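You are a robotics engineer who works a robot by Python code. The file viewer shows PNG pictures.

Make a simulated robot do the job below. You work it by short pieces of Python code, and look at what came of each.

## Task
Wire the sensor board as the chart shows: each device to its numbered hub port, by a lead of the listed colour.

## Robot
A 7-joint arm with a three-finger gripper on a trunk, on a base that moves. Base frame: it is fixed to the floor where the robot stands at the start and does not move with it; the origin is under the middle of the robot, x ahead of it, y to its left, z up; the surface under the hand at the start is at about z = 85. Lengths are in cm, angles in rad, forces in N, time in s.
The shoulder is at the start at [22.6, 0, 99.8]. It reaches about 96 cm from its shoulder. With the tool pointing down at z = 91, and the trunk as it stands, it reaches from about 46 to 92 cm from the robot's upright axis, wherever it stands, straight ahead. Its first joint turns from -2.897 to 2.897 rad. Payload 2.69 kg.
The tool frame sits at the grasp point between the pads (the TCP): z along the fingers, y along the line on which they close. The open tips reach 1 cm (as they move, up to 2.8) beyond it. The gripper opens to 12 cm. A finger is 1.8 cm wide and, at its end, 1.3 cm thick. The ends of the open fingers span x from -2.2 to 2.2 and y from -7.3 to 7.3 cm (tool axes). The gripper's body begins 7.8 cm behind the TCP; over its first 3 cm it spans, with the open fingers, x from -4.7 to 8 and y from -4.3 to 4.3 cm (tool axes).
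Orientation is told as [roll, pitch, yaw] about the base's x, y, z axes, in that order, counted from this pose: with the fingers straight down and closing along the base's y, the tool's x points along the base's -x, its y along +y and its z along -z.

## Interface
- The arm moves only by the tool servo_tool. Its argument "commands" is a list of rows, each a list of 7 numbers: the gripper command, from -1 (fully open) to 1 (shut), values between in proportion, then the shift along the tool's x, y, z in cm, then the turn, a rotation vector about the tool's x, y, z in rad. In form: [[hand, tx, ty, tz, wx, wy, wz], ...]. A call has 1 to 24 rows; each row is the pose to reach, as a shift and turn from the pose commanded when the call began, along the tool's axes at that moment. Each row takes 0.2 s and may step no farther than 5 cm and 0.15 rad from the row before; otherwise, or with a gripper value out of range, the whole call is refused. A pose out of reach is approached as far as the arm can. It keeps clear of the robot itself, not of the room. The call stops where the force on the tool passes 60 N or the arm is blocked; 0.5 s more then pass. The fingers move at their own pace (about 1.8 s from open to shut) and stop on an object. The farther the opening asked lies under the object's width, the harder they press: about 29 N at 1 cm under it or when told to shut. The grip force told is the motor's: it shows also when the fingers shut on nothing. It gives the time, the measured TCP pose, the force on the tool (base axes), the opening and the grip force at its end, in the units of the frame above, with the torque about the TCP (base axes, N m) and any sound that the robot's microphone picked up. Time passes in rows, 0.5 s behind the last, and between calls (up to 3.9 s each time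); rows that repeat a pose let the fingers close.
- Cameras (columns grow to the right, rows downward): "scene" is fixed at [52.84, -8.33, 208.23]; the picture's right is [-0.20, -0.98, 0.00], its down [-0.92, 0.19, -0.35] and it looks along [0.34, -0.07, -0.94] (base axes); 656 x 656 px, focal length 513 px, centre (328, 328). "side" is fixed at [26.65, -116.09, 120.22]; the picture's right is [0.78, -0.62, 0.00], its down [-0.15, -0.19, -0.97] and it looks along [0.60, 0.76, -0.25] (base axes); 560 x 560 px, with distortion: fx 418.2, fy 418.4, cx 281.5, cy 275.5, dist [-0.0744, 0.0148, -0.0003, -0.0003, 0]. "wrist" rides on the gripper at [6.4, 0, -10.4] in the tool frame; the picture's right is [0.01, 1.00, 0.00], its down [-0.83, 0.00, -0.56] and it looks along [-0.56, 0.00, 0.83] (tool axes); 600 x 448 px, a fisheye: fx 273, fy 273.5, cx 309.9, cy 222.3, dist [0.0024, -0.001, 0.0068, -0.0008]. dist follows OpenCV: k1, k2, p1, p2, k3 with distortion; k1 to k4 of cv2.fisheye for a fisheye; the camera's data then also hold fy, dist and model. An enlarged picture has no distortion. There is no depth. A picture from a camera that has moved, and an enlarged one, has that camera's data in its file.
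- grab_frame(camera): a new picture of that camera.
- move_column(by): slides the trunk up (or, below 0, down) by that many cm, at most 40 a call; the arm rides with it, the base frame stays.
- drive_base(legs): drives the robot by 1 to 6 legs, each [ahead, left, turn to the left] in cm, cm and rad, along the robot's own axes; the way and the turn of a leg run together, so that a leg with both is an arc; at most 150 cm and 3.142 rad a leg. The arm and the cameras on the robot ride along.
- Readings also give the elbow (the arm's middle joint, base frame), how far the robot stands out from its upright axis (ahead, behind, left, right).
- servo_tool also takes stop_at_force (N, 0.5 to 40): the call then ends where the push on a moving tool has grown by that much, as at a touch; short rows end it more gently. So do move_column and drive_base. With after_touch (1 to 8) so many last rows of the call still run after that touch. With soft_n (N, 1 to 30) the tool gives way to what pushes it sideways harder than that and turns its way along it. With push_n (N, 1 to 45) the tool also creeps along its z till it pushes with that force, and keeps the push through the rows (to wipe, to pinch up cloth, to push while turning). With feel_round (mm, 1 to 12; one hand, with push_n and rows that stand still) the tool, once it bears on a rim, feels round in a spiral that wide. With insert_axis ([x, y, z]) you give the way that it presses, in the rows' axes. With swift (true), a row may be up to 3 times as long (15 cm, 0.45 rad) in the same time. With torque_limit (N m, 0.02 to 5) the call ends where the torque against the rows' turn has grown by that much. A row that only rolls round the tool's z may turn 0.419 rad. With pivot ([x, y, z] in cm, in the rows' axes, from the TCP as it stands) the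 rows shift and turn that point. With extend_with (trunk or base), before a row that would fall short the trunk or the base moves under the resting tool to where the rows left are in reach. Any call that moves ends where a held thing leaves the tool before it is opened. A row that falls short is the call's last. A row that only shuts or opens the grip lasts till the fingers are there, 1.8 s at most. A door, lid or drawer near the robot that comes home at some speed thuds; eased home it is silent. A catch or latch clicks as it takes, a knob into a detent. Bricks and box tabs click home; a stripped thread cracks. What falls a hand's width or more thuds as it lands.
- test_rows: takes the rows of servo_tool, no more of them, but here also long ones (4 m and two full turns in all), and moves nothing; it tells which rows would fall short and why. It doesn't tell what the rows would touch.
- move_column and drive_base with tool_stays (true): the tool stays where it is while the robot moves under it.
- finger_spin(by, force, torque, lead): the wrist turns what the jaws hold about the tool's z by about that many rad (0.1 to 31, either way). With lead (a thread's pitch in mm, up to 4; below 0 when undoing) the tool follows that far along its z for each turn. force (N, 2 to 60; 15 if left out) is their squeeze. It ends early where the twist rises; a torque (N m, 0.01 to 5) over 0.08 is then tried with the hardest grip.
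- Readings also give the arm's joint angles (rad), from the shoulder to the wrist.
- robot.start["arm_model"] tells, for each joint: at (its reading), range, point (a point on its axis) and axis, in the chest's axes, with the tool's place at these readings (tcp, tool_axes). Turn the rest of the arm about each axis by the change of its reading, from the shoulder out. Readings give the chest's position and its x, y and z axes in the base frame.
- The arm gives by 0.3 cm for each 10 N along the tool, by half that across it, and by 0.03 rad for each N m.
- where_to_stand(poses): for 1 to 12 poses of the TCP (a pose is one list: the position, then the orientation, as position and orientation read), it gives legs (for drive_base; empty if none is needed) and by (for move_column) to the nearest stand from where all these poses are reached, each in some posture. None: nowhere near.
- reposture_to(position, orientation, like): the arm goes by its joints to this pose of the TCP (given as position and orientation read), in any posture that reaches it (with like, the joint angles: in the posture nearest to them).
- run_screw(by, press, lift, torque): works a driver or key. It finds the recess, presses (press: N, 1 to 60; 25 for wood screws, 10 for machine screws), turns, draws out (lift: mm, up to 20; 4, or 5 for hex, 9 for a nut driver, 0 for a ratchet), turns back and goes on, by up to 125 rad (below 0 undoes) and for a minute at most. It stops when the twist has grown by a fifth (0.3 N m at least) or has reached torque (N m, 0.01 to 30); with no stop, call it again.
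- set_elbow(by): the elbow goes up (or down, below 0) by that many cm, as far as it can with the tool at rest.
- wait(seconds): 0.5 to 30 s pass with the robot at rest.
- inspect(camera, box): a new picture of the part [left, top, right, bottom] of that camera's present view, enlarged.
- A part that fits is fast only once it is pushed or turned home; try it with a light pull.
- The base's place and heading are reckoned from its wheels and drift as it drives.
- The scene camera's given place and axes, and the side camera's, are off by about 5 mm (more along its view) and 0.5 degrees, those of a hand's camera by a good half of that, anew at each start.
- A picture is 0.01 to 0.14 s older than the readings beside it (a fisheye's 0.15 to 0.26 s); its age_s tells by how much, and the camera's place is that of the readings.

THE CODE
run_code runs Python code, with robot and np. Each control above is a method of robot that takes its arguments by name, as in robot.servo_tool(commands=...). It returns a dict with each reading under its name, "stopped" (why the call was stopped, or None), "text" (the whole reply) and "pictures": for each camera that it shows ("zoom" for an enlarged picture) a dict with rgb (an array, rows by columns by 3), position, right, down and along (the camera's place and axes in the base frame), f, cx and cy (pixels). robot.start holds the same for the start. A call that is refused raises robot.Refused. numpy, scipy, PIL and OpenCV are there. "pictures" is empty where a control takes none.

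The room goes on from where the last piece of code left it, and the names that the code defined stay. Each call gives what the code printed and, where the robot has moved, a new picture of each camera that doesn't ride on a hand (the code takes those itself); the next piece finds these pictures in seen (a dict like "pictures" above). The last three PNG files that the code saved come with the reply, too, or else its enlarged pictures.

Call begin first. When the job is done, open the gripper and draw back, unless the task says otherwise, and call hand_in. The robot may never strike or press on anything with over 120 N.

Request:
begin()

```text
The code runs in /workdir/runs/start0.
t: 0.0
position: [57.16, -5.01, 113.91]
orientation: [0.0, -0.002, -0.002]
force: [0.3, -1.0, -0.3]
torque: [-0.04, 0.0, -0.02]
finger_gap: 12.01
gripper_force: 0.0
joint angles: [-0.956, 2.103, 0.908, 1.761, 0.85, 2.011, 1.983]
elbow: [42.22, 22.7, 119.81]
trunk travel left (down, up): [-57.5, 3.8]
robot x, y, heading: [0.01, 0.1, -0.003]
stands out: [61.9, 30.6, 30.6, 30.6]
chest position: [12.64, -0.01, 99.76]
chest axes: [[1.0, 0.0, 0.0], [0.0, 1.0, 0.0], [0.0, 0.0, 1.0]]
at 0 s; pictures: scene, side
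```

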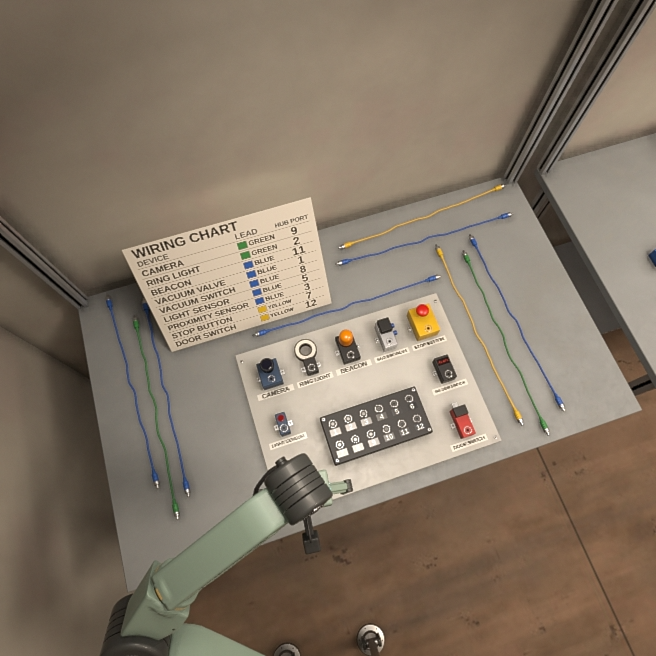

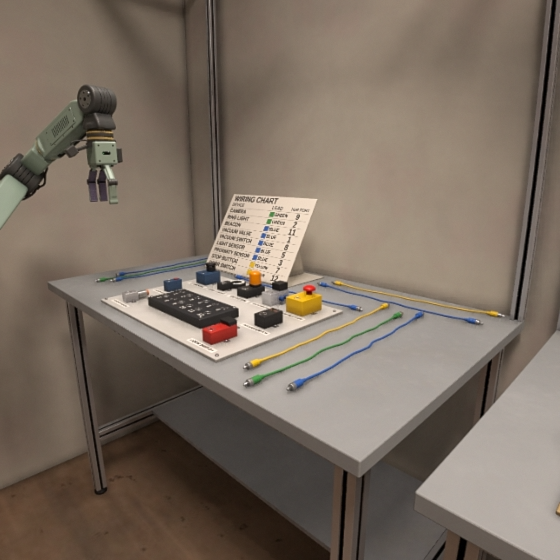

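```python
import numpy as np, cv2
from PIL import Image
print(robot.start.keys())
print(robot.start['arm_model'])
for k,v in robot.start['pictures'].items():
    print(k,{a:b for a,b in v.items() if a!='rgb'})
def save(p,name):
    Image.fromarray(p['rgb'] if isinstance(p,dict) else p).save(name)
r=robot.inspect(camera='scene',box=[115,180,345,365]); z=r['pictures']['zoom']; save(z,'chart.png'); print({a:b for a,b in z.items() if a!='rgb'}, z['rgb'].shape)
r=robot.inspect(camera='scene',box=[230,280,510,520]); save(r['pictures']['zoom'],'board.png')
r=robot.grab_frame(camera='wrist'); save(r['pictures']['wrist'],'w.png'); print({a:b for a,b in r['pictures']['wrist'].items() if a!='rgb'}); print(r['text'])
```

```text
dict_keys(['stopped', 'text', 't', 'position', 'orientation', 'force', 'torque', 'finger_gap', 'gripper_force', 'joint angles', 'elbow', 'trunk travel left (down, up)', 'robot x, y, heading', 'stands out', 'chest position', 'chest axes', 'pictures', 'arm_model'])
{'at': [-0.95609, 2.1026, 0.9067, 1.76156, 0.8491, 2.00992, 1.982], 'range': [[-2.86234, 2.86234], [-1.15192, 2.16421], [-2.56563, 2.56563], [0.03491, 2.56563], [-2.86234, 2.86234], [-2.00713, 2.00713], [-3.00197, 3.00197]], 'point': [[10.0, 0.0, 10.0], [10.0, 0.0, 0.0], [15.37, 7.6, 5.48], [29.53, 22.84, 20.13], [35.71, 15.25, 27.14], [44.54, -5.08, 37.56], [44.55, -5.07, 30.56]], 'axis': [[0.0, 0.0, -1.0], [0.8169, -0.5768, 0.0], [0.4971, 0.7041, 0.5071], [0.7338, -0.0292, -0.6787], [0.3605, -0.8301, 0.4255], [0.9171, 0.3987, 0.001], [0.001, 0.0001, -1.0]], 'slides': [False, False, False, False, False, False, False], 'tcp': [44.56, -5.07, 14.02], 'tool_axes': [[-1.0, 0.001, -0.001], [0.001, 1.0, 0.0001], [0.001, 0.0001, -1.0]]}
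scene {'position': array([ 52.84,  -8.33, 208.23]), 'right': array([-0.2006, -0.9797,  0.    ]), 'down': array([-0.9185,  0.1881, -0.3479]), 'along': array([ 0.3408, -0.0698, -0.9375]), 'f': 513.2, 'cx': 328.0, 'cy': 328.0, 'age_s': 0.02}
wrist {'position': array([ 50.52,  -5.2 , 124.09]), 'right': array([-4.2e-03,  1.0e+00,  8.0e-04]), 'down': array([0.8309, 0.003 , 0.5565]), 'along': array([ 0.5565,  0.0031, -0.8309]), 'f': 273.0, 'cx': 309.9, 'cy': 222.3, 'fy': 273.5, 'dist': array([ 0.0024, -0.001 ,  0.0068, -0.0008]), 'model': 'fisheye', 'age_s': 0.262}
side {'position': array([  26.65, -116.09,  120.22]), 'right': array([ 0.7827, -0.6224,  0.    ]), 'down': array([-0.153 , -0.1924, -0.9693]), 'along': array([ 0.6033,  0.7587, -0.2458]), 'f': 418.2, 'cx': 281.5, 'cy': 275.5, 'fy': 418.4, 'dist': array([-0.0744,  0.0148, -0.0003, -0.0003,  0.    ]), 'model': 'radial', 'age_s': 0.046}
{'position': array([ 52.84,  -8.33, 208.23]), 'right': array([-0.2006, -0.9797,  0.    ]), 'down': array([-0.9185,  0.1881, -0.3479]), 'along': array([ 0.3408, -0.0698, -0.9375]), 'f': 1463.9, 'cx': 607.5, 'cy': 486.3, 'age_s': 0.02} (656, 656, 3)
{'position': array([ 50.52,  -5.2 , 124.09]), 'right': array([-4.2e-03,  1.0e+00,  8.0e-04]), 'down': array([0.8309, 0.003 , 0.5565]), 'along': array([ 0.5565,  0.0031, -0.8309]), 'f': 273.0, 'cx': 309.9, 'cy': 222.3, 'fy': 273.5, 'dist': array([ 0.0024, -0.001 ,  0.0068, -0.0008]), 'model': 'fisheye', 'age_s': 0.262}
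taken
at 0 s; pictures: chart.png, board.png, w.png
```

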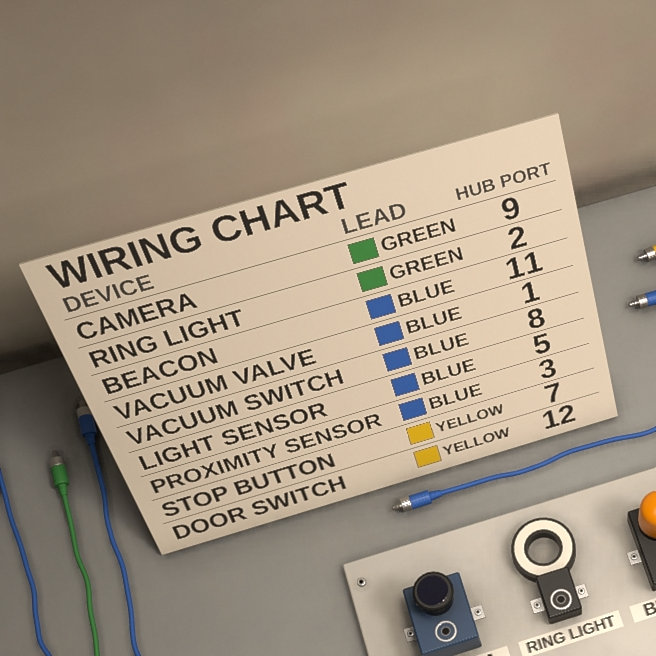

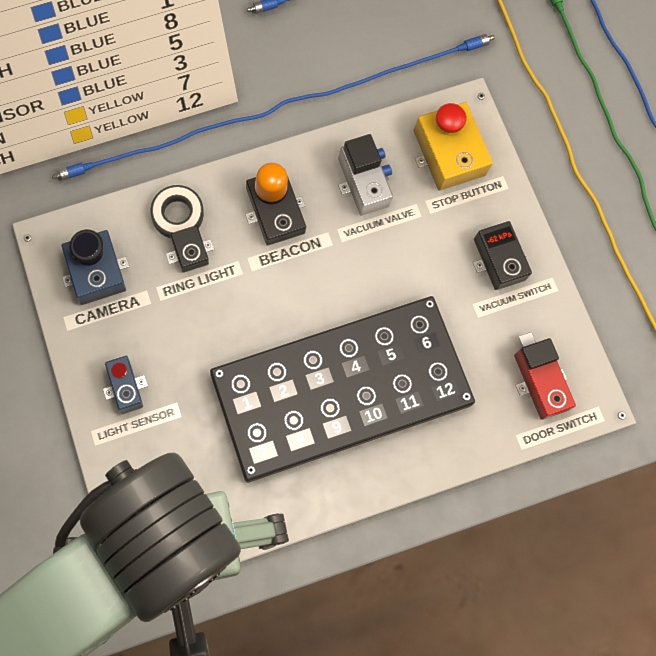

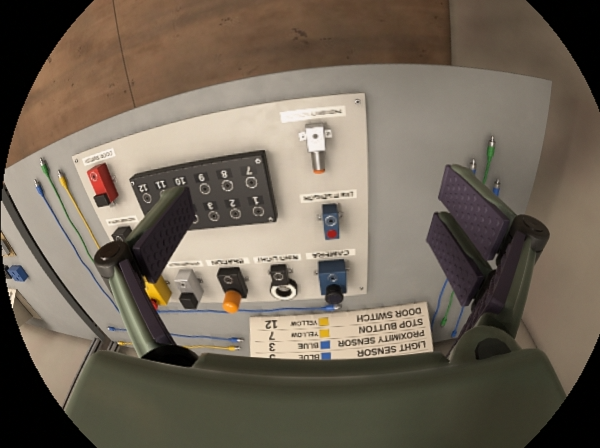

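```python
import time
r=robot.inspect(camera='side',box=[225,335,325,405]); save(r['pictures']['zoom'],'a.png')
r=robot.inspect(camera='side',box=[140,250,340,370]); save(r['pictures']['zoom'],'b.png')
r=robot.inspect(camera='scene',box=[480,370,580,450]); save(r['pictures']['zoom'],'c.png')
```

```text
at 0 s; pictures: a.png, b.png, c.png
```

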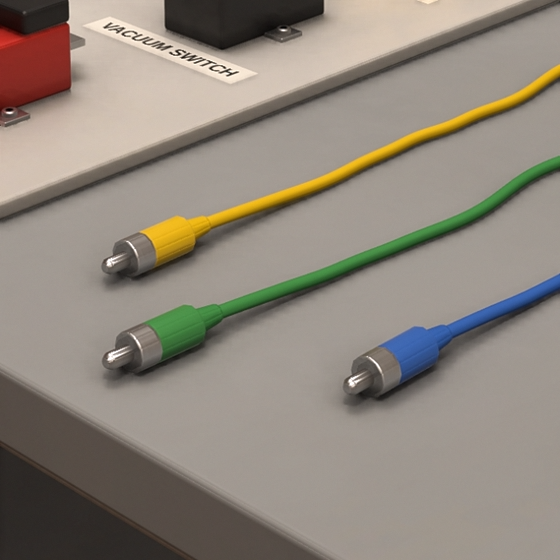

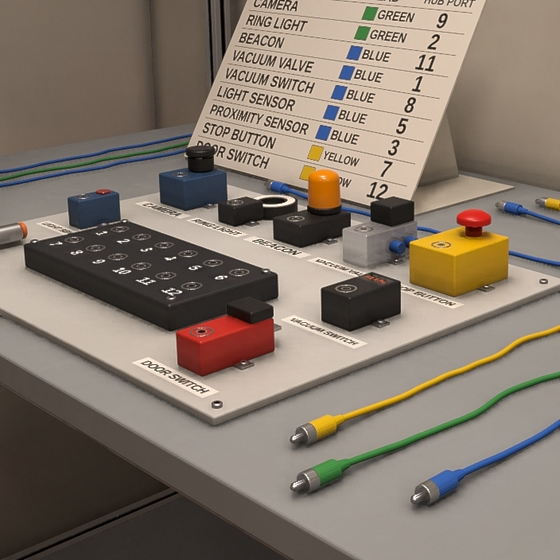

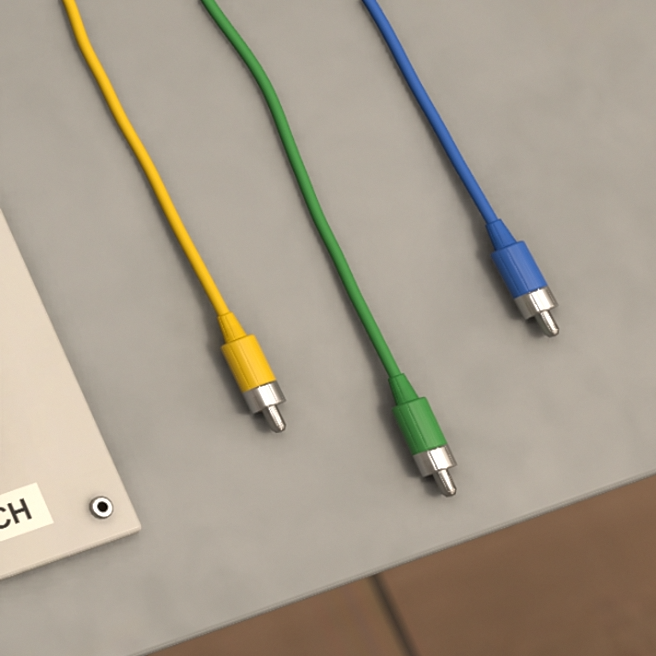

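```python
lib = r'''
import numpy as np, cv2, time
from PIL import Image, ImageDraw
from scipy.spatial.transform import Rotation as Rot
np.set_printoptions(precision=3,suppress=True,linewidth=160)
def save(p,name):
    Image.fromarray(p['rgb'] if isinstance(p,dict) else p).save(name)
def camR(p):
    R=np.array([p['right'],p['down'],p['along']],float).T
    U,S,V=np.linalg.svd(R); return U@V
def Kof(p): return np.array([[p['f'],0,p['cx']],[0,p.get('fy',p['f']),p['cy']],[0,0,1.]])
def camray(p,u,v):
    m=p.get('model')
    x=(u-p['cx'])/p['f']; y=(v-p['cy'])/p.get('fy',p['f'])
    if m=='fisheye':
        k=p['dist']; td=np.hypot(x,y); t=td
        for i in range(10):
            t=td/(1+k[0]*t**2+k[1]*t**4+k[2]*t**6+k[3]*t**8)
        s=np.sin(t)/max(td,1e-9); d=np.array([x*s,y*s,np.cos(t)])
    elif m=='radial':
        q=cv2.undistortPoints(np.array([[[u,v]]],float),Kof(p),np.array(p['dist'],float))[0,0]; d=np.array([q[0],q[1],1])
    else: d=np.array([x,y,1.])
    return d/np.linalg.norm(d)
def ray(p,u,v):
    return np.array(p['position'],float), camR(p)@camray(p,u,v)
def onz(p,u,v,z):
    o,d=ray(p,u,v); return o+d*(z-o[2])/d[2]
def camproj(p,c):
    c=np.atleast_2d(c); m=p.get('model')
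    if m=='fisheye':
        k=p['dist']; r=np.hypot(c[:,0],c[:,1]); t=np.arctan2(r,c[:,2]); td=t*(1+k[0]*t**2+k[1]*t**4+k[2]*t**6+k[3]*t**8)
        x=c[:,0]*td/np.maximum(r,1e-9); y=c[:,1]*td/np.maximum(r,1e-9)
    else:
        x=c[:,0]/c[:,2]; y=c[:,1]/c[:,2]
        if m=='radial':
            k=p['dist']; r2=x*x+y*y; s=1+k[0]*r2+k[1]*r2*r2+k[4]*r2**3
            x,y=x*s+2*k[2]*x*y+k[3]*(r2+2*x*x), y*s+k[2]*(r2+2*y*y)+2*k[3]*x*y
    return np.stack([p['f']*x+p['cx'],p.get('fy',p['f'])*y+p['cy']],1)
def proj(p,P):
    P=np.array(P,float); c=(np.atleast_2d(P)-np.array(p['position']))@camR(p)
    q=camproj(p,c); return q[0] if P.ndim==1 else q
def tri(rays):
    A=np.zeros((3,3)); b=np.zeros(3)
    for o,d in rays:
        M=np.eye(3)-np.outer(d,d); A+=M; b+=M@o
    X=np.linalg.solve(A,b)
    return X,[float(np.linalg.norm(np.cross(X-o,d))) for o,d in rays]
R0=np.diag([-1.,1,-1])
def ori2R(o): return Rot.from_euler('xyz',o).as_matrix()@R0
def R2ori(R): return Rot.from_matrix(R@R0.T).as_euler('xyz')
'''
open('lib1.py','w').write(lib); exec(lib)
S0=robot.start['pictures']['scene']; D0=robot.start['pictures']['side']; W0=robot.start['pictures']['wrist']
ends={'B1':[(109,303),(156,483)],'G1':[(137,323),(176,512)],'B2':[(146,305),(186,490)],'B3':[(259,333),(436,278)],'B4':[(343,262),(506,215)],'Y1':[(345,245),(499,187)],'Y2':[(439,250),(519,418)],'G2':[(466,257),(545,427)],'B5':[(473,241),(561,404)]}
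for k,e in ends.items():
    a=onz(S0,*e[0],85.7); b=onz(S0,*e[1],85.7); print(k,a,b,np.linalg.norm(a-b))
for n,s,d in [('Y2tip',(522.4,422.6),(243.5,367.6)),('G2tip',(548.5,432.8),(243.7,385)),('B5tip',(564.3,408.7),(286.5,389.4))]:
    print(n,tri([ray(S0,*s),ray(D0,*d)]))
for n,uv in {'tab1':(641,410),'tab2':(507,180),'tab3':(87,307),'tab4':(124,583),'b1':(236,353),'b2':(436,293),'b3':(502,440),'chartL':(171,352),'chartR':(331,303)}.items(): print(n,onz(S0,*uv,85))
print(ori2R(robot.start['orientation']))
```

```text
B1 [115.552  36.804  85.7  ] [68.194 28.731 85.7  ] 48.041284747454434
G1 [108.511  30.1    85.7  ] [61.021 24.867 85.7  ] 47.77723397828878
B2 [113.062  27.448  85.7  ] [65.287 22.163 85.7  ] 48.066455265493104
B3 [99.569 -0.028 85.7  ] [105.463 -48.234  85.7  ] 48.565094268749235
B4 [115.021 -25.158  85.7  ] [120.226 -72.517  85.7  ] 47.64404995547854
Y1 [119.956 -26.775  85.7  ] [129.436 -73.513  85.7  ] 47.689255657065104
Y2 [113.37  -51.304  85.7  ] [ 65.734 -57.588  85.7  ] 48.04827063415793
G2 [109.867 -57.822  85.7  ] [ 62.452 -62.94   85.7  ] 47.69049782252458
B5 [114.183 -61.115  85.7  ] [ 66.928 -68.629  85.7  ] 47.84863258403795
Y2tip (array([ 64.348, -57.951,  85.612]), [0.20579077226725187, 0.20579077226725223])
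G2tip (array([ 60.842, -63.242,  85.588]), [0.17009740135884274, 0.17009740135883922])
B5tip (array([ 65.496, -68.882,  85.666]), [0.22153643125736788, 0.2215364312573704])
tab1 [ 61.738 -87.401  85.   ]
tab2 [131.694 -76.882  85.   ]
tab3 [115.917  42.73   85.   ]
tab4 [48.865 37.513 85.   ]
b1 [95.708  6.516 85.   ]
b2 [101.554 -47.274  85.   ]
b3 [ 61.638 -52.214  85.   ]
chartL [99.253 22.51  85.   ]
chartR [104.294 -19.666  85.   ]
[[-1.     0.002  0.002]
 [ 0.002  1.    -0.   ]
 [-0.002 -0.    -1.   ]]
at 0 s; pictures: none, as the robot has not moved
```

```python
lib2 = r'''
ST={'r':robot.start}
def upd(r):
    if 'position' in r: ST['r']=r
    return r
def pose():
    r=ST['r']; return np.array(r['position'],float), ori2R(r['orientation'])
def brief(r=None):
    r=r or ST['r']
    print('t',r['t'],'p',r['position'],'o',r['orientation'],'F',r['force'],'T',r['torque'],'gap',r['finger_gap'],'gf',r['gripper_force'],'stop',r['stopped'])
def zoom(cam,P,half,name=None):
    base={'scene':S0,'side':D0}.get(cam) or robot.grab_frame(camera='wrist')['pictures']['wrist']
    u,v=proj(base,P); H,W=base['rgb'].shape[:2]
    u=min(max(u,half),W-half); v=min(max(v,half),H-half)
    z=robot.inspect(camera=cam,box=[int(round(u-half)),int(round(v-half)),int(round(u+half)),int(round(v+half))])['pictures']['zoom']
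    if name: save(z,name)
    return z
def wrist(name=None):
    w=robot.grab_frame(camera='wrist')['pictures']['wrist']
    if name: save(w,name)
    return w
def cat(ims,name,h=None):
    ims=[i['rgb'] if isinstance(i,dict) else i for i in ims]
    h=h or max(i.shape[0] for i in ims)
    ims=[cv2.resize(i,(int(i.shape[1]*h/i.shape[0]),h),interpolation=cv2.INTER_AREA if i.shape[0]>h else cv2.INTER_CUBIC) if i.shape[0]!=h else i for i in ims]
    save(np.hstack(ims),name)
'''
open('lib2.py','w').write(lib2); exec(lib2)
p,R=pose()
z1=zoom('side',p+[0,0,3],45)
r=upd(robot.servo_tool(commands=[[0.75,0,0,0,0,0,0]]*3)); brief(); print(r['text'])
z2=zoom('side',p+[0,0,3],45); w=wrist('w.png')
cat([z1,z2],'a.png')
```

```text
t 1.9 p [57.16, -5.01, 113.91] o [0.0, 0.0, -0.002] F [0.7, 0.0, 0.5] T [0.0, -0.03, 0.0] gap 1.52 gf 0.0 stop None
t: 1.9
position: [57.16, -5.01, 113.91]
orientation: [0.0, 0.0, -0.002]
force: [0.7, 0.0, 0.5]
mean force: [0.2, -0.04, -0.31]
torque: [0.0, -0.03, 0.0]
finger_gap: 1.52
gripper_force: 0.0
joint angles: [-0.956, 2.103, 0.908, 1.761, 0.848, 2.011, 1.983]
elbow: [42.22, 22.7, 119.81]
joints allow a turn about the tool's z of: [0.873, -4.887]
trunk travel left (down, up): [-57.5, 3.8]
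robot x, y, heading: [0.01, 0.1, -0.003]
stands out: [61.9, 30.6, 30.6, 30.6]
chest position: [12.64, -0.01, 99.76]
chest axes: [[1.0, 0.0, 0.0], [0.0, 1.0, 0.0], [0.0, 0.0, 1.0]]
at 2 s; pictures: scene, side, w.png, a.png
```

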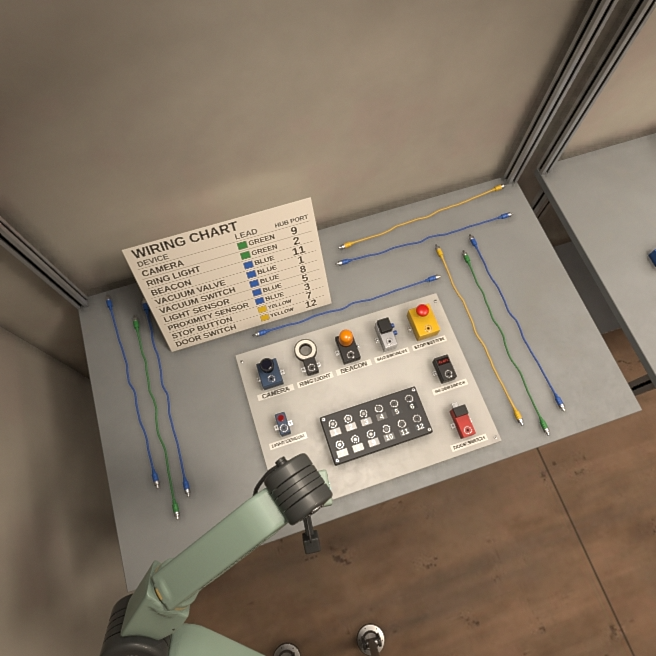

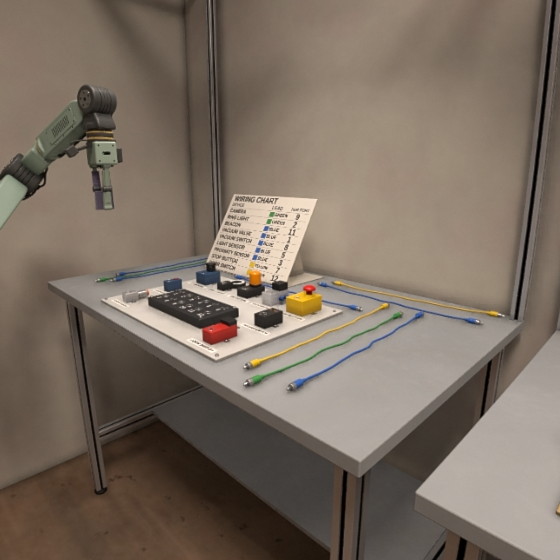

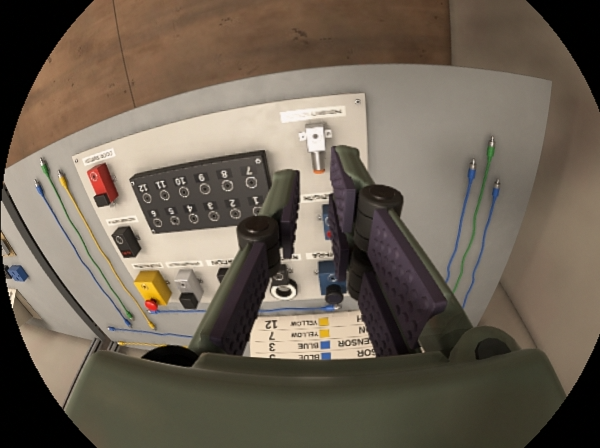

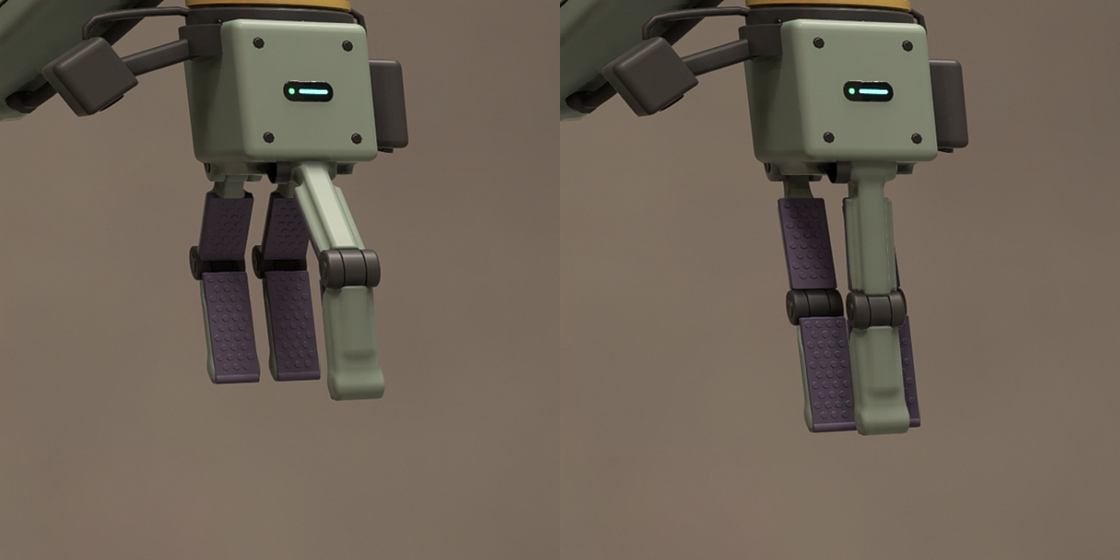

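```python
lib3 = r'''
ST.setdefault('g',0.75)
def gcmd(gap): return float(np.clip(1-gap/6.0,-1,1))
def relrow(p0,R0_,p,R,g):
    return [float(g)]+list(map(float,R0_.T@(np.array(p)-p0)))+list(map(float,Rot.from_matrix(R0_.T@R).as_rotvec()))
def interp(p0,Ra,p1,Rb,step,astep):
    rv=Rot.from_matrix(Ra.T@Rb).as_rotvec()
    n=int(max(1,np.ceil(np.linalg.norm(p1-p0)/step),np.ceil(np.linalg.norm(rv)/astep)))
    return [(p0+(p1-p0)*(i/n),Ra@Rot.from_rotvec(rv*i/n).as_matrix()) for i in range(1,n+1)]
def follow(path,g=None,hold=1,**kw):
    """path: list of (p,R); run in chunks"""
    if g is not None: ST['g']=g
    r=None; i=0
    while i<len(path):
        p0,Ra=pose(); ch=path[i:i+20]
        # keep the total turn of one call under 2.8 rad
        while len(ch)>1 and sum(np.linalg.norm(Rot.from_matrix(a[1].T@b[1]).as_rotvec()) for a,b in zip([(p0,Ra)]+ch[:-1],ch))>2.8: ch=ch[:-1]
        i+=len(ch)
        full=interp(p0,Ra,ch[0][0],ch[0][1],4.9,0.147)[:-1]+ch
        rows=[relrow(p0,Ra,p,R,ST['g']) for p,R in full][:24]
        if i>=len(path) and len(rows)+hold<=24: rows+=[rows[-1]]*hold
        r=upd(robot.servo_tool(commands=rows,**kw))
        if r['stopped']: print('STOPPED',r['stopped']); return r
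    return r
def move(p=None,R=None,g=None,step=3.0,astep=0.11,hold=1,**kw):
    p0,Ra=pose(); p=p0 if p is None else np.array(p,float); R=Ra if R is None else R
    r=follow(interp(p0,Ra,p,R,step,astep),g,hold,**kw)
    p1,R1=pose(); e=np.linalg.norm(p1-p); ea=np.linalg.norm(Rot.from_matrix(R1.T@R).as_rotvec())
    if (e>0.4 or ea>0.03) and not r['stopped']: print('MISS',e,ea,r['text'])
    return r
def grip(g,n=2):
    ST['g']=g
    return upd(robot.servo_tool(commands=[[g,0,0,0,0,0,0]]*n))
def test(poses):
    p0,Ra=pose()
    return robot.test_rows(commands=[relrow(p0,Ra,p,R,ST['g']) for p,R in poses])
def Rz(a): return Rot.from_euler('z',a).as_matrix()
def Ry(a): return Rot.from_euler('y',a).as_matrix()
def Rx(a): return Rot.from_euler('x',a).as_matrix()
rad=np.deg2rad; deg=np.rad2deg
'''
open('lib3.py','w').write(lib3); exec(lib3)
p,R=pose()
d=p-D0['position']; az=np.arctan2(d[1],d[0]); print(deg(az))
move(p,Rz(az-np.pi/2)@R0); brief()
zA=zoom('side',pose()[0]+[0,0,2],30)
move(p,Rz(az-np.pi)@R0); brief()
zB=zoom('side',pose()[0]+[0,0,2],30)
cat([zA,zB],'a.png')
for z in (zA,zB): print(z['f'],np.linalg.norm(p-D0['position']),proj(z,p))
print(ST['r']['text'])
```

```text
74.64149328401113
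t 3.0 p [57.14, -5.0, 113.93] o [0.0, -0.002, -0.271] F [-0.3, -1.0, 0.1] T [0.04, 0.01, -0.03] gap 1.52 gf 0.0 stop None
MISS 0.24124676163629075 0.8058547697478348 t: 5.0
position: [57.02, -5.06, 113.72]
orientation: [-0.002, -0.001, -1.033]
force: [-0.4, -0.6, -1.0]
torque: [-0.02, 0.0, 0.01]
finger_gap: 1.52
gripper_force: 0.1
joint angles: [-0.946, 2.087, 0.901, 1.765, 0.857, 2.019, 3.002]
elbow: [42.53, 22.94, 119.44]
out of reach, approached as far as the arm can: row 8 (row 8: joint 6, 7 at its end (1 is at the shoulder); short by 0.1 cm and 0.07 rad)
joints allow a turn about the tool's z of: [0.0, -5.934]
trunk travel left (down, up): [-57.5, 3.8]
robot x, y, heading: [0.01, 0.1, -0.003]
stands out: [62.1, 30.6, 30.6, 30.6]
chest position: [12.64, -0.01, 99.8]
chest axes: [[1.0, 0.0, 0.0], [0.0, 1.0, 0.0], [0.0, 0.0, 1.0]]
t 5.0 p [57.02, -5.06, 113.72] o [-0.002, -0.001, -1.033] F [-0.4, -0.6, -1.0] T [-0.02, 0.0, 0.01] gap 1.52 gf 0.1 stop None
3692.0 115.36655754593703 [290.722 352.327]
3697.1 115.36655754593703 [290.307 343.152]
t: 5.0
position: [57.02, -5.06, 113.72]
orientation: [-0.002, -0.001, -1.033]
force: [-0.4, -0.6, -1.0]
torque: [-0.02, 0.0, 0.01]
finger_gap: 1.52
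gripper_force: 0.1
joint angles: [-0.946, 2.087, 0.901, 1.765, 0.857, 2.019, 3.002]
elbow: [42.53, 22.94, 119.44]
out of reach, approached as far as the arm can: row 8 (row 8: joint 6, 7 at its end (1 is at the shoulder); short by 0.1 cm and 0.07 rad)
joints allow a turn about the tool's z of: [0.0, -5.934]
trunk travel left (down, up): [-57.5, 3.8]
robot x, y, heading: [0.01, 0.1, -0.003]
stands out: [62.1, 30.6, 30.6, 30.6]
chest position: [12.64, -0.01, 99.8]
chest axes: [[1.0, 0.0, 0.0], [0.0, 1.0, 0.0], [0.0, 0.0, 1.0]]
at 5 s; pictures: scene, side, a.png
```

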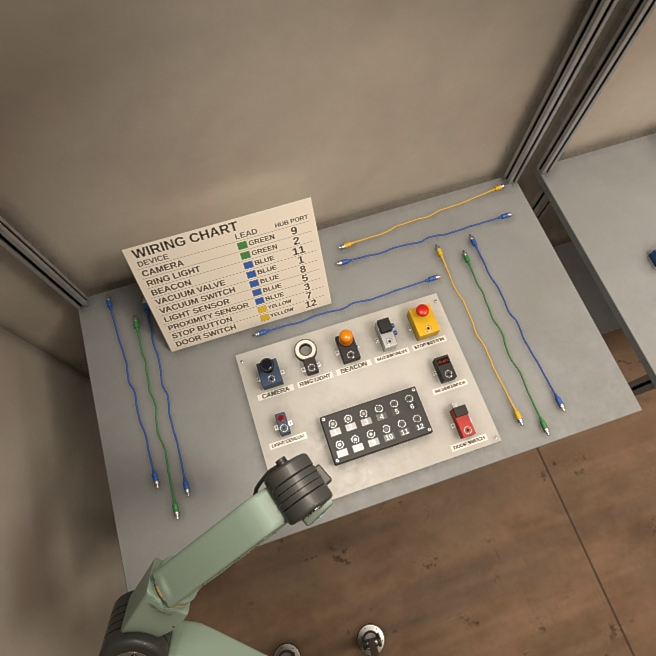

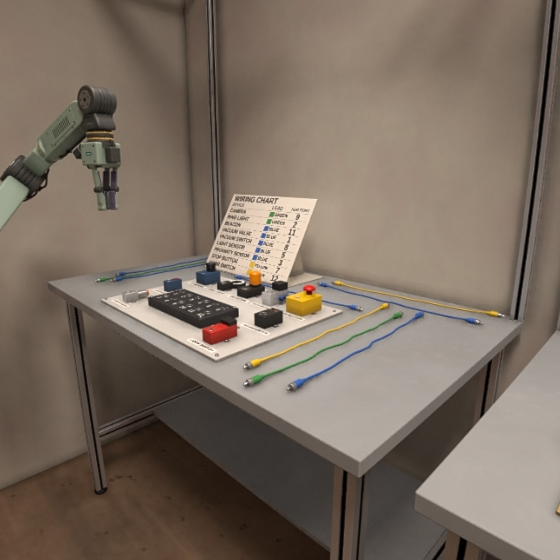

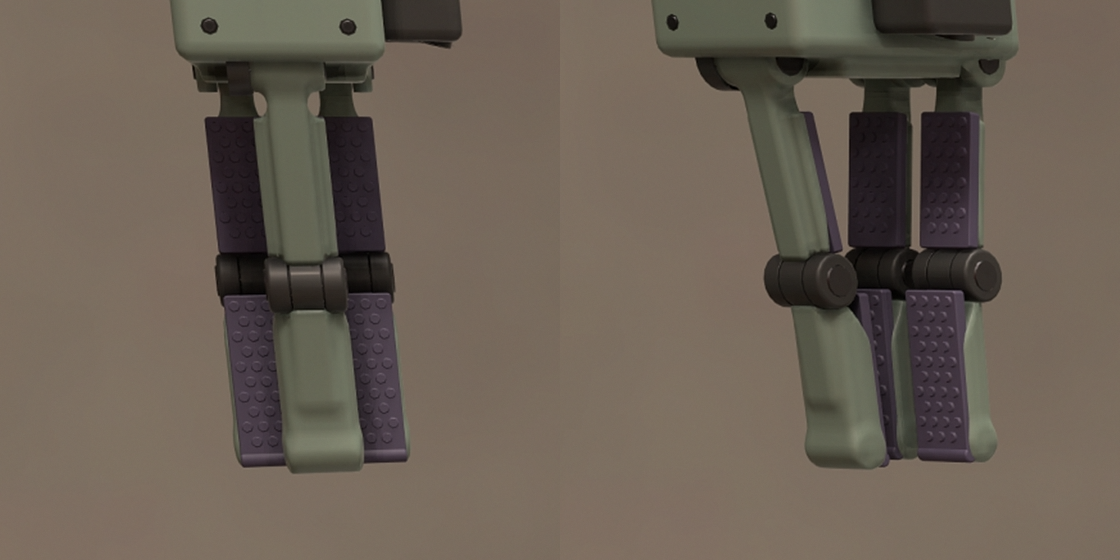

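```python
lib4 = r'''
from scipy.optimize import least_squares
AM=robot.start['arm_model']
Q0=np.array(AM['at']); QR=np.array(AM['range']); JP=np.array(AM['point']); JA=np.array(AM['axis']); JA=JA/np.linalg.norm(JA,axis=1)[:,None]
TC=np.array(AM['tcp']); TA=np.array(AM['tool_axes']).T
def rodr(a,t):
    K=np.array([[0,-a[2],a[1]],[a[2],0,-a[0]],[-a[1],a[0],0]]); return np.eye(3)+np.sin(t)*K+(1-np.cos(t))*K@K
def chest():
    r=ST['r']; return np.array(r['chest position'],float),np.array(r['chest axes'],float).T
def chest_at(x,y,h,z=99.8): return np.array([x+12.63*np.cos(h),y+12.63*np.sin(h),z]),Rz(h)
def fk(q,ch=None):
    cp,cR=ch or chest(); R=cR.copy(); t=cp.copy(); pts=[]
    for i in range(7):
        pts.append(R@JP[i]+t)
        Ri=rodr(JA[i],q[i]-Q0[i]); t=t+R@(JP[i]-Ri@JP[i]); R=R@Ri
    return R@TC+t,R@TA,np.array(pts)
def ik(p,R,q0,ch=None,w=0.02):
    ch=ch or chest()
    def f(q):
        a,b,_=fk(q,ch); return np.r_[a-p,30*Rot.from_matrix(b.T@R).as_rotvec(),w*(q-q0)]
    s=least_squares(f,np.clip(q0,QR[:,0]+1e-3,QR[:,1]-1e-3),bounds=(QR[:,0],QR[:,1]),max_nfev=60)
    return s.x,np.linalg.norm(s.fun[:6])
def margin(q): return np.minimum(q-QR[:,0],QR[:,1]-q)
def qnow(): return np.array(ST['r']['joint angles'])
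def iks(p,R,ch=None,n=20,seed=0):
    rg=np.random.default_rng(seed); out=[]
    for i in range(n):
        q,e=ik(p,R,rg.uniform(QR[:,0],QR[:,1]),ch,w=0.002)
        if e<0.1: out.append((q,fk(q,ch)[2][3]))
    return out
'''
open('lib4.py','w').write(lib4); exec(lib4)
print(fk(qnow())[:2],pose())
move([57.2,-5,113.9],R0,g=-1); brief()
for ch in [chest_at(8,-22,0.1,103.5)]:
  for P in [(96,-41,93),(91,-2,93),(72,-22,92),(52,-22,84),(55,-50,84),(50,0,84)]:
    s=iks(np.array(P,float),Rz(0.1)@R0,ch,n=12)
    s.sort(key=lambda a:-a[1][2])
    print(P,len(s)); 
    for q,e in s[:3]: print('   ',q,e,margin(q).min())
```

```text
(array([ 57.212,  -5.061, 113.656]), array([[-0.512,  0.859, -0.001],
       [ 0.859,  0.512, -0.002],
       [-0.001, -0.002, -1.   ]])) (array([ 57.02,  -5.06, 113.72]), array([[-0.512,  0.859, -0.001],
       [ 0.859,  0.512, -0.002],
       [-0.001, -0.002, -1.   ]]))
t 7.5 p [57.37, -5.13, 114.05] o [0.002, 0.003, 0.004] F [0.0, 0.4, -0.6] T [0.03, 0.01, 0.0] gap 12.03 gf 0.0 stop None
(96, -41, 93) 9
    [ 0.604  2.057 -2.566  0.696 -0.506  1.453  2.897] [ 60.521 -34.103 117.701] 5.125475508904742e-06
    [ 0.163  2.013  2.347  0.698 -2.438 -1.492 -0.641] [ 63.879 -24.356 116.688] 0.15083424104068843
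    [ 0.696  1.979 -2.21   0.696 -0.83   1.524  2.987] [ 60.136 -36.427 115.85 ] 0.015247577315480765
(91, -2, 93) 8
    [ 0.361  2.022 -1.915  1.142 -1.018  1.476 -2.467] [ 63.173 -25.038 118.12 ] 0.1425736725304625
    [-0.768  1.878  1.672  1.143 -1.892 -1.609 -0.366] [ 55.452   4.238 114.06 ] 0.2858764616008602
    [ 0.398  1.863 -1.648  1.142 -1.273  1.623 -2.4  ] [ 64.575 -26.512 113.62 ] 0.30104239448995673
(72, -22, 92) 6
    [ 1.254  2.129 -1.565  2.055 -1.064  1.327 -2.403] [ 46.094 -46.227 122.58 ] 0.03552073762270114
    [-0.927  1.893  1.429  2.055 -1.921 -1.542 -1.146] [ 51.096   7.53  115.379] 0.27103447524200885
    [ 1.233  1.882 -1.424  2.055 -1.228  1.552 -2.3  ] [ 48.125 -49.154 115.036] 0.281773709855903
(52, -22, 84) 0
(55, -50, 84) 4
    [-0.093  2.088  1.73   2.194 -1.929 -1.159 -1.983] [ 62.163 -17.11  120.817] 0.07617449017284139
    [-0.111  1.958  1.655  2.194 -1.847 -1.283 -2.026] [ 63.952 -16.194 116.835] 0.20577463351267689
    [-0.113  1.673  1.507  2.194  1.45   1.562  1.058] [ 66.238 -15.618 107.415] 0.3715090010721549
(50, 0, 84) 6
    [ 0.613  2.164 -1.598  2.541 -1.226  1.077 -1.31 ] [ 58.288 -31.351 123.555] 4.92391661222058e-07
    [ 0.613  2.164 -1.598  2.541 -1.226  1.077 -1.31 ] [ 58.288 -31.351 123.555] 7.79266719819205e-06
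    [ 0.614  2.032 -1.557  2.541 -1.286  1.202 -1.265] [ 60.291 -32.514 119.581] 0.024854816151604897
at 8 s; pictures: scene, side
```

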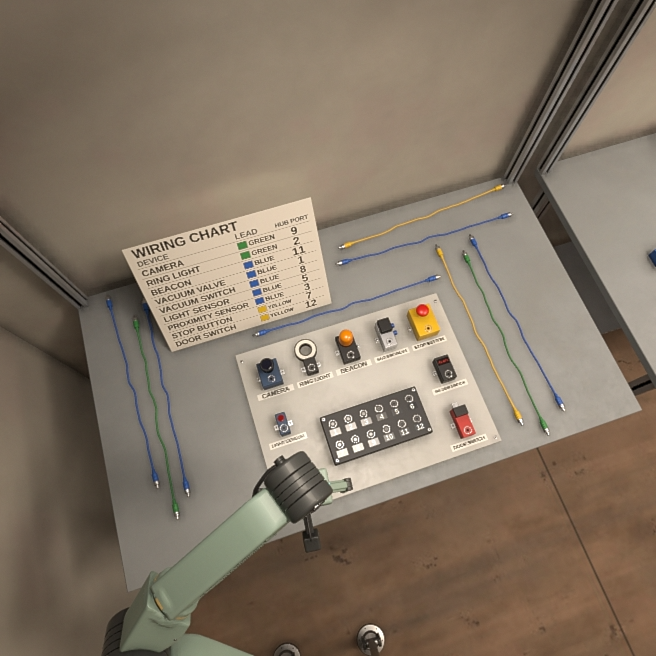

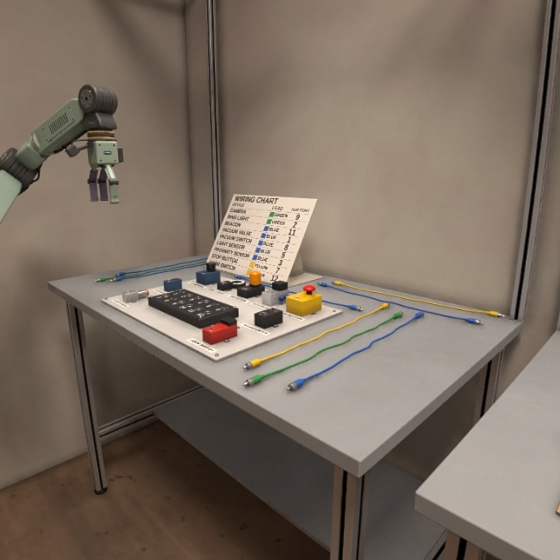

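```python
r=upd(robot.drive_base(legs=[[7,-26,0],[0,0,0.1]])); print(r['text'])
r=upd(robot.move_column(by=3.5)); brief()
move([68,-22,106],Rz(0.1)@R0); print(ST['r']['text'])
w=wrist('w.png')
z=robot.inspect(camera='wrist',box=[230,80,390,240])['pictures']['zoom']; save(z,'z.png'); print({a:b for a,b in z.items() if a!='rgb'},z['rgb'].shape); print({a:b for a,b in w.items() if a!='rgb'})
```

```text
t: 10.9
position: [64.46, -24.9, 113.91]
orientation: [0.0, 0.001, 0.104]
force: [-0.3, 0.4, 0.6]
torque: [-0.02, -0.02, -0.01]
finger_gap: 12.03
gripper_force: 0.1
joint angles: [-1.002, 2.162, 0.942, 1.752, 0.812, 1.962, 2.037]
elbow: [44.96, 1.1, 121.54]
trunk travel left (down, up): [-57.4, 3.9]
robot x, y, heading: [7.18, -25.81, 0.104]
stands out: [62.2, 30.6, 30.6, 30.6]
chest position: [19.5, -24.51, 99.63]
chest axes: [[0.9948, 0.1022, 0.0], [-0.1022, 0.9948, -0.0002], [-0.0001, 0.0002, 1.0]]
t 11.9 p [64.56, -24.9, 117.46] o [0.0, 0.001, 0.104] F [-0.1, 0.4, -0.6] T [-0.02, 0.01, -0.02] gap 12.03 gf 0.0 stop None
t: 13.5
position: [67.85, -22.14, 105.89]
orientation: [0.0, 0.002, 0.1]
force: [-0.1, -0.5, 0.1]
torque: [-0.01, 0.0, -0.01]
finger_gap: 12.03
gripper_force: 0.0
joint angles: [-1.035, 1.981, 1.108, 1.937, 1.007, 1.815, 2.072]
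elbow: [45.98, 4.65, 119.04]
joints allow a turn about the tool's z of: [1.047, -5.061]
trunk travel left (down, up): [-60.9, 0.4]
robot x, y, heading: [7.18, -25.81, 0.104]
stands out: [65.9, 30.6, 33.0, 30.6]
chest position: [19.5, -24.51, 103.21]
chest axes: [[0.9947, 0.1024, 0.0002], [-0.1024, 0.9947, 0.0], [-0.0002, -0.0001, 1.0]]
{'position': array([ 61.49, -22.99, 116.35]), 'right': array([-0.107,  0.994,  0.001]), 'down': array([0.827, 0.089, 0.555]), 'along': array([ 0.552,  0.06 , -0.832]), 'f': 900.4, 'cx': 299.6, 'cy': 536.1, 'age_s': 0.26} (600, 600, 3)
{'position': array([ 61.49, -22.99, 116.35]), 'right': array([-0.107,  0.994,  0.001]), 'down': array([0.827, 0.089, 0.555]), 'along': array([ 0.552,  0.06 , -0.832]), 'f': 273.0, 'cx': 309.9, 'cy': 222.3, 'fy': 273.5, 'dist': array([ 0.002, -0.001,  0.007, -0.001]), 'model': 'fisheye', 'age_s': 0.26}
at 13 s; pictures: scene, side, w.png, z.png
```

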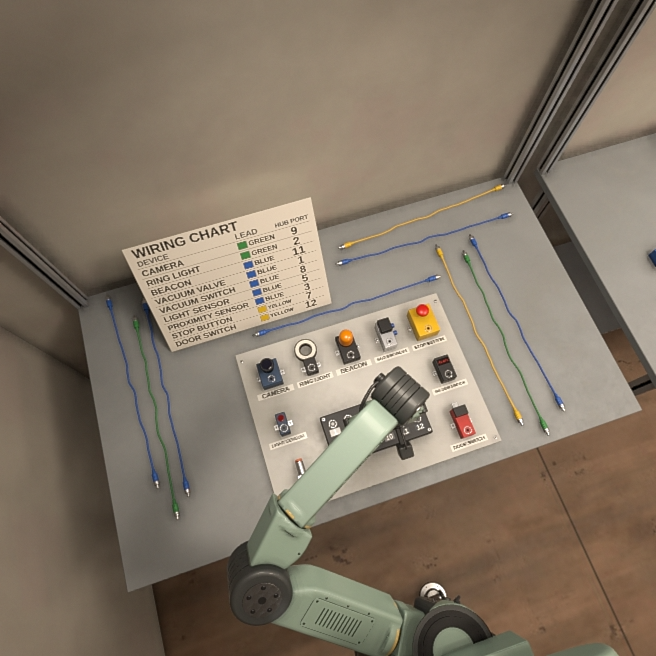

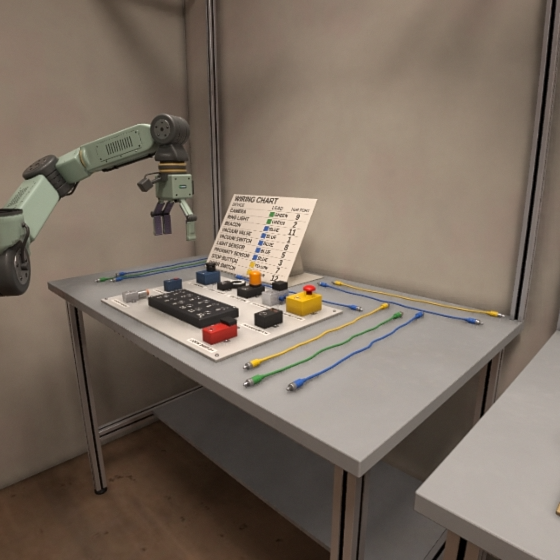

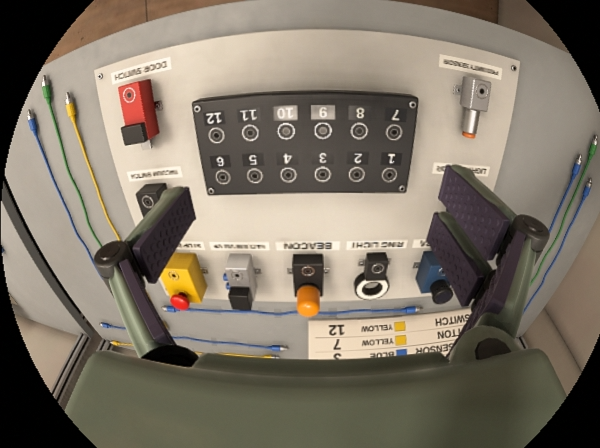

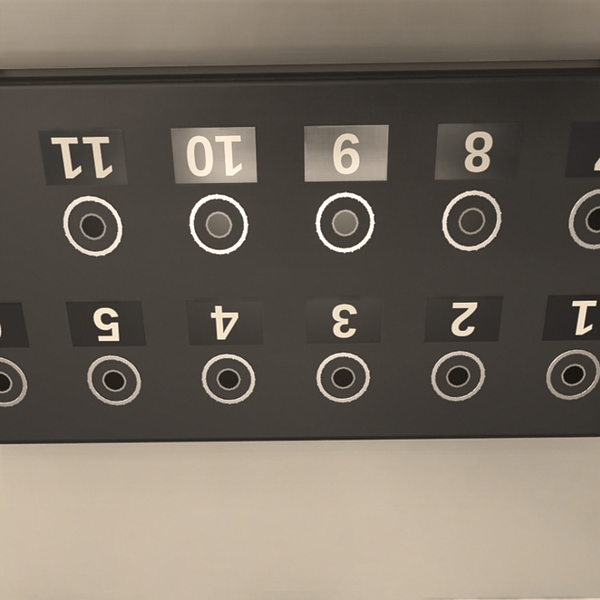

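```python
W1=w; Sn=seen['scene']
# scene pixel from the enlarged board picture (box 230,280,510,520 -> 656 px)
Zb=robot.inspect(camera='scene',box=[230,280,510,520])['pictures']['zoom']
sc={'1':(240,383),'2':(277,371),'3':(313,360),'4':(348,348),'5':(384,336),'6':(420,324),'7':(257,432),'8':(294,420),'9':(330,408),'10':(366,396),'11':(402,383),'12':(437,371),
'cam':(96,278),'ring':(191,252),'beacon':(283,222),'valve':(374,190),'stop':(464,160),'vsw':(511,267),'door':(556,398),'light':(126,393)}
wr={'1':(390,175),'2':(357,175),'3':(322,174),'4':(288,174),'5':(254,175),'6':(223,176),'7':(394,132),'8':(359,131),'9':(323,130),'10':(286,130),'11':(250,132),'12':(217,134),'ring':(378,267),'beacon':(308,270),'valve':(236,272),'door':(129,95),'vsw':(148,201)}
SK={}
for k in sc:
    if k in wr:
        X,e=tri([ray(Zb,*sc[k]),ray(W1,*wr[k])]); print(k,X,np.round(e,2))
        SK[k]=X
views=[]
def shot():
    p,R=pose(); w=wrist(); return dict(p=p,R=R,w=w,q=qnow())
print(onz(W1,481,93,88.5))
```

```text
1 [ 72.378 -13.262  89.846] [0.37 0.37]
2 [ 72.793 -17.     90.008] [0.39 0.39]
3 [ 73.31  -20.718  89.427] [0.38 0.38]
4 [ 74.065 -24.469  88.372] [0.4 0.4]
5 [ 74.863 -28.497  87.32 ] [0.37 0.37]
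6 [ 75.641 -32.619  86.296] [0.38 0.38]
7 [ 67.414 -14.005  90.339] [0.27 0.27]
8 [ 67.766 -17.682  90.802] [0.27 0.27]
9 [ 68.119 -21.231  91.006] [0.34 0.34]
10 [ 68.805 -24.958  89.527] [0.41 0.41]
11 [ 70.219 -29.477  85.196] [0.37 0.37]
12 [ 70.935 -33.759  83.995] [0.19 0.19]
ring [ 86.815 -10.908  88.605] [0.49 0.49]
beacon [ 88.27  -20.835  88.449] [0.49 0.49]
valve [ 90.058 -31.162  88.203] [0.33 0.33]
vsw [ 79.331 -43.331  87.596] [0.2 0.2]
door [ 65.286 -44.289  86.929] [0.09 0.09]
[60.802 -3.931 88.5  ]
at 13 s; pictures: 026_zoom.png
```

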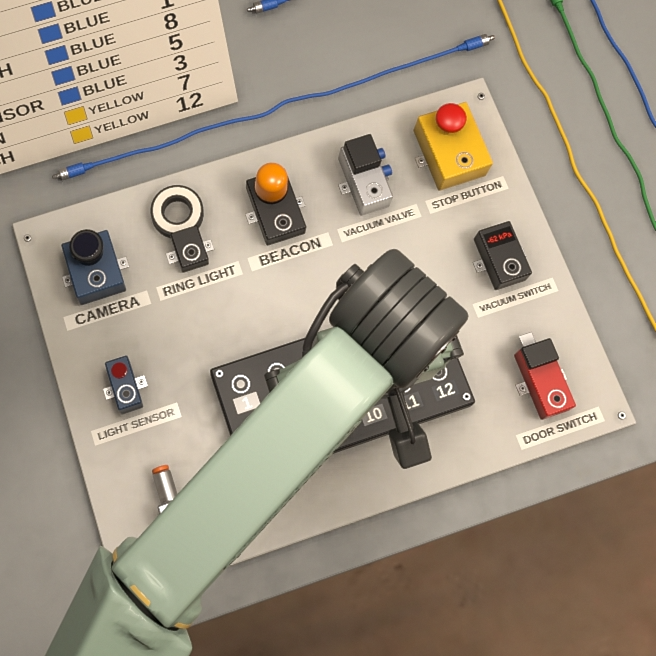

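```python
for k in sc:
    SK[k]=onz(W1,*wr[k],88.4) if k in wr else onz(Zb,*sc[k],88.8)+[-0.6,-0.3,0]
SK['prox']=onz(W1,481,93,88.3)
lib5=r'''
def rectify(pic,C,ex,ey,hw,hh,s):
    xs=np.arange(-int(hw*s),int(hw*s)+1)/s; ys=np.arange(-int(hh*s),int(hh*s)+1)/s
    X,Y=np.meshgrid(xs,ys); P=np.array(C)+X[...,None]*np.array(ex)+Y[...,None]*np.array(ey)
    uv=proj(pic,P.reshape(-1,3)).reshape(X.shape+(2,)).astype(np.float32)-PIXOFF
    return cv2.remap(pic['rgb'],uv[...,0],uv[...,1],cv2.INTER_LINEAR)
PIXOFF=0.5
EX=np.array([0,-1.,0]); EY=np.array([-1.,0,0])
def wzoom(w,P,rcm,name=None):
    u,v=proj(w,P); d=np.linalg.norm(np.array(P)-w['position']); h=max(273*rcm/d,20)
    if not(h*0.6<u<600-h*0.6 and h*0.6<v<448-h*0.6): return None
    box=[int(max(0,u-h)),int(max(0,v-h)),int(min(600,u+h)),int(min(448,v+h))]
    z=robot.inspect(camera='wrist',box=box)['pictures']['zoom']
    if name: save(z,name)
    return z
def ringfind(pic,C,search=0.9,s=50,r0=0.83):
    hw=search+1.15
    im=rectify(pic,C,EX,EY,hw,hw,s); g=im.astype(np.float32).min(2)
    g=g-cv2.morphologyEx(g,cv2.MORPH_OPEN,cv2.getStructuringElement(cv2.MORPH_ELLIPSE,(13,13)))
    n=int(1.1*s); Y,X=np.mgrid[-n:n+1,-n:n+1]; rr=np.hypot(X,Y)/s; best=(-1,)
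    for r in r0*np.array([0.9,0.94,0.97,1,1.03,1.06,1.1]):
        T=np.exp(-((rr-r)/0.06)**2).astype(np.float32)
        m=cv2.matchTemplate(g,T,cv2.TM_CCOEFF_NORMED); _,mx,_,l=cv2.minMaxLoc(m)
        if mx>best[0]: best=(mx,l,r,m)
    mx,(i,j),r,m=best; di=dj=0
    if 0<i<m.shape[1]-1 and 0<j<m.shape[0]-1:
        di=0.5*(m[j,i-1]-m[j,i+1])/(m[j,i-1]-2*m[j,i]+m[j,i+1]); dj=0.5*(m[j-1,i]-m[j+1,i])/(m[j-1,i]-2*m[j,i]+m[j+1,i])
    c=(im.shape[0]-1)/2; P=np.array(C)+EX*(i+di+n-c)/s+EY*(j+dj+n-c)/s
    cv2.circle(im,(int(i+n),int(j+n)),2,(255,0,0),-1)
    return P,mx,r,im
def survey(keys=None,search=0.9,maxd=36):
    p,R=pose(); w=wrist(); out={}
    for k in (keys or SK):
        c=(SK[k]-w['position'])@camR(w)
        if np.linalg.norm(c)>maxd or c[2]/np.linalg.norm(c)<0.62: continue
        if proj(w,SK[k])[1]>335: continue
        z=wzoom(w,SK[k],2.6)
        if z is None: continue
        P,mx,r,im=ringfind(z,SK[k],search)
        d=P-z['position']; d/=np.linalg.norm(d)
        out[k]=dict(P=P,score=mx,r=r,im=im,dc=camR(z).T@d)
    return dict(p=p,R=R,w=w,obs=out,q=qnow())
def sheet(v,name):
    ims=[]
    for k,o in v['obs'].items():
        im=cv2.resize(o['im'],(150,150)); cv2.putText(im,'%s %.2f %.2f'%(k,o['score'],o['r']),(2,12),0,0.45,(255,255,0),1); ims.append(im)
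    while len(ims)%7: ims.append(np.zeros((150,150,3),np.uint8))
    save(np.vstack([np.hstack(ims[i:i+7]) for i in range(0,len(ims),7)]),name)
'''
open('lib5.py','w').write(lib5); exec(lib5)
t0=time.time(); v=survey(maxd=45); print(time.time()-t0); sheet(v,'a.png'); views=[v]; print(ST['r']['t'], robot.grab_frame(camera='wrist').get('t'))
```

```text
28.091588735580444
13.5 None
at 13 s; pictures: a.png
```

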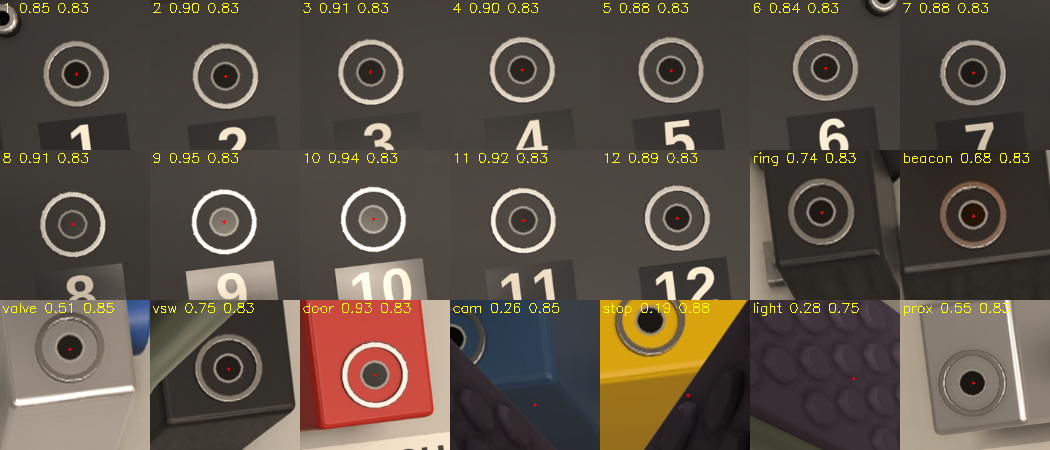

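```python
SK['cam']=onz(Zb,*sc['cam'],89.3)+[-0.3,0.6,0]; SK['stop']=onz(Zb,*sc['stop'],89.6)+[-0.2,0.1,0]; SK['light']=onz(Zb,*sc['light'],88.5)+[-0.3,0.6,0]
for k in ['1','12','ring','valve','door','vsw']: print(k,SK[k]-onz(Zb,*sc[k],SK[k][2]))
move([84,-6,103],Rz(0.1)@R0); v=survey(maxd=31); views.append(v); sheet(v,'a.png')
move([85,-37,103],Rz(0.1)@R0); v=survey(maxd=31); views.append(v); sheet(v,'b.png')
move([72,-33,103],Rz(1.67)@R0); v=survey(maxd=33); views.append(v); sheet(v,'c.png'); print(ST['r']['text'])
```

```text
1 [-0.344  0.936  0.   ]
12 [-0.429  0.843  0.   ]
ring [-0.567  0.813  0.   ]
valve [-0.127  0.682  0.   ]
door [-0.217  0.627  0.   ]
vsw [-0.053  0.62   0.   ]
t: 21.8
position: [72.04, -32.8, 102.9]
orientation: [-0.007, 0.001, 1.668]
force: [0.1, 0.5, 0.5]
torque: [0.02, -0.01, -0.02]
finger_gap: 12.03
gripper_force: 0.0
joint angles: [-0.71, 1.991, 1.262, 1.84, 1.082, 1.73, 0.342]
elbow: [54.13, -2.27, 118.98]
joints allow a turn about the tool's z of: [2.793, -3.316]
trunk travel left (down, up): [-60.9, 0.4]
robot x, y, heading: [7.19, -25.81, 0.104]
stands out: [72.2, 30.6, 30.6, 30.6]
chest position: [19.5, -24.61, 103.36]
chest axes: [[0.9947, 0.1024, -0.0001], [-0.1024, 0.9947, 0.0], [0.0001, 0.0, 1.0]]
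at 22 s; pictures: scene, side, a.png, b.png, c.png
```

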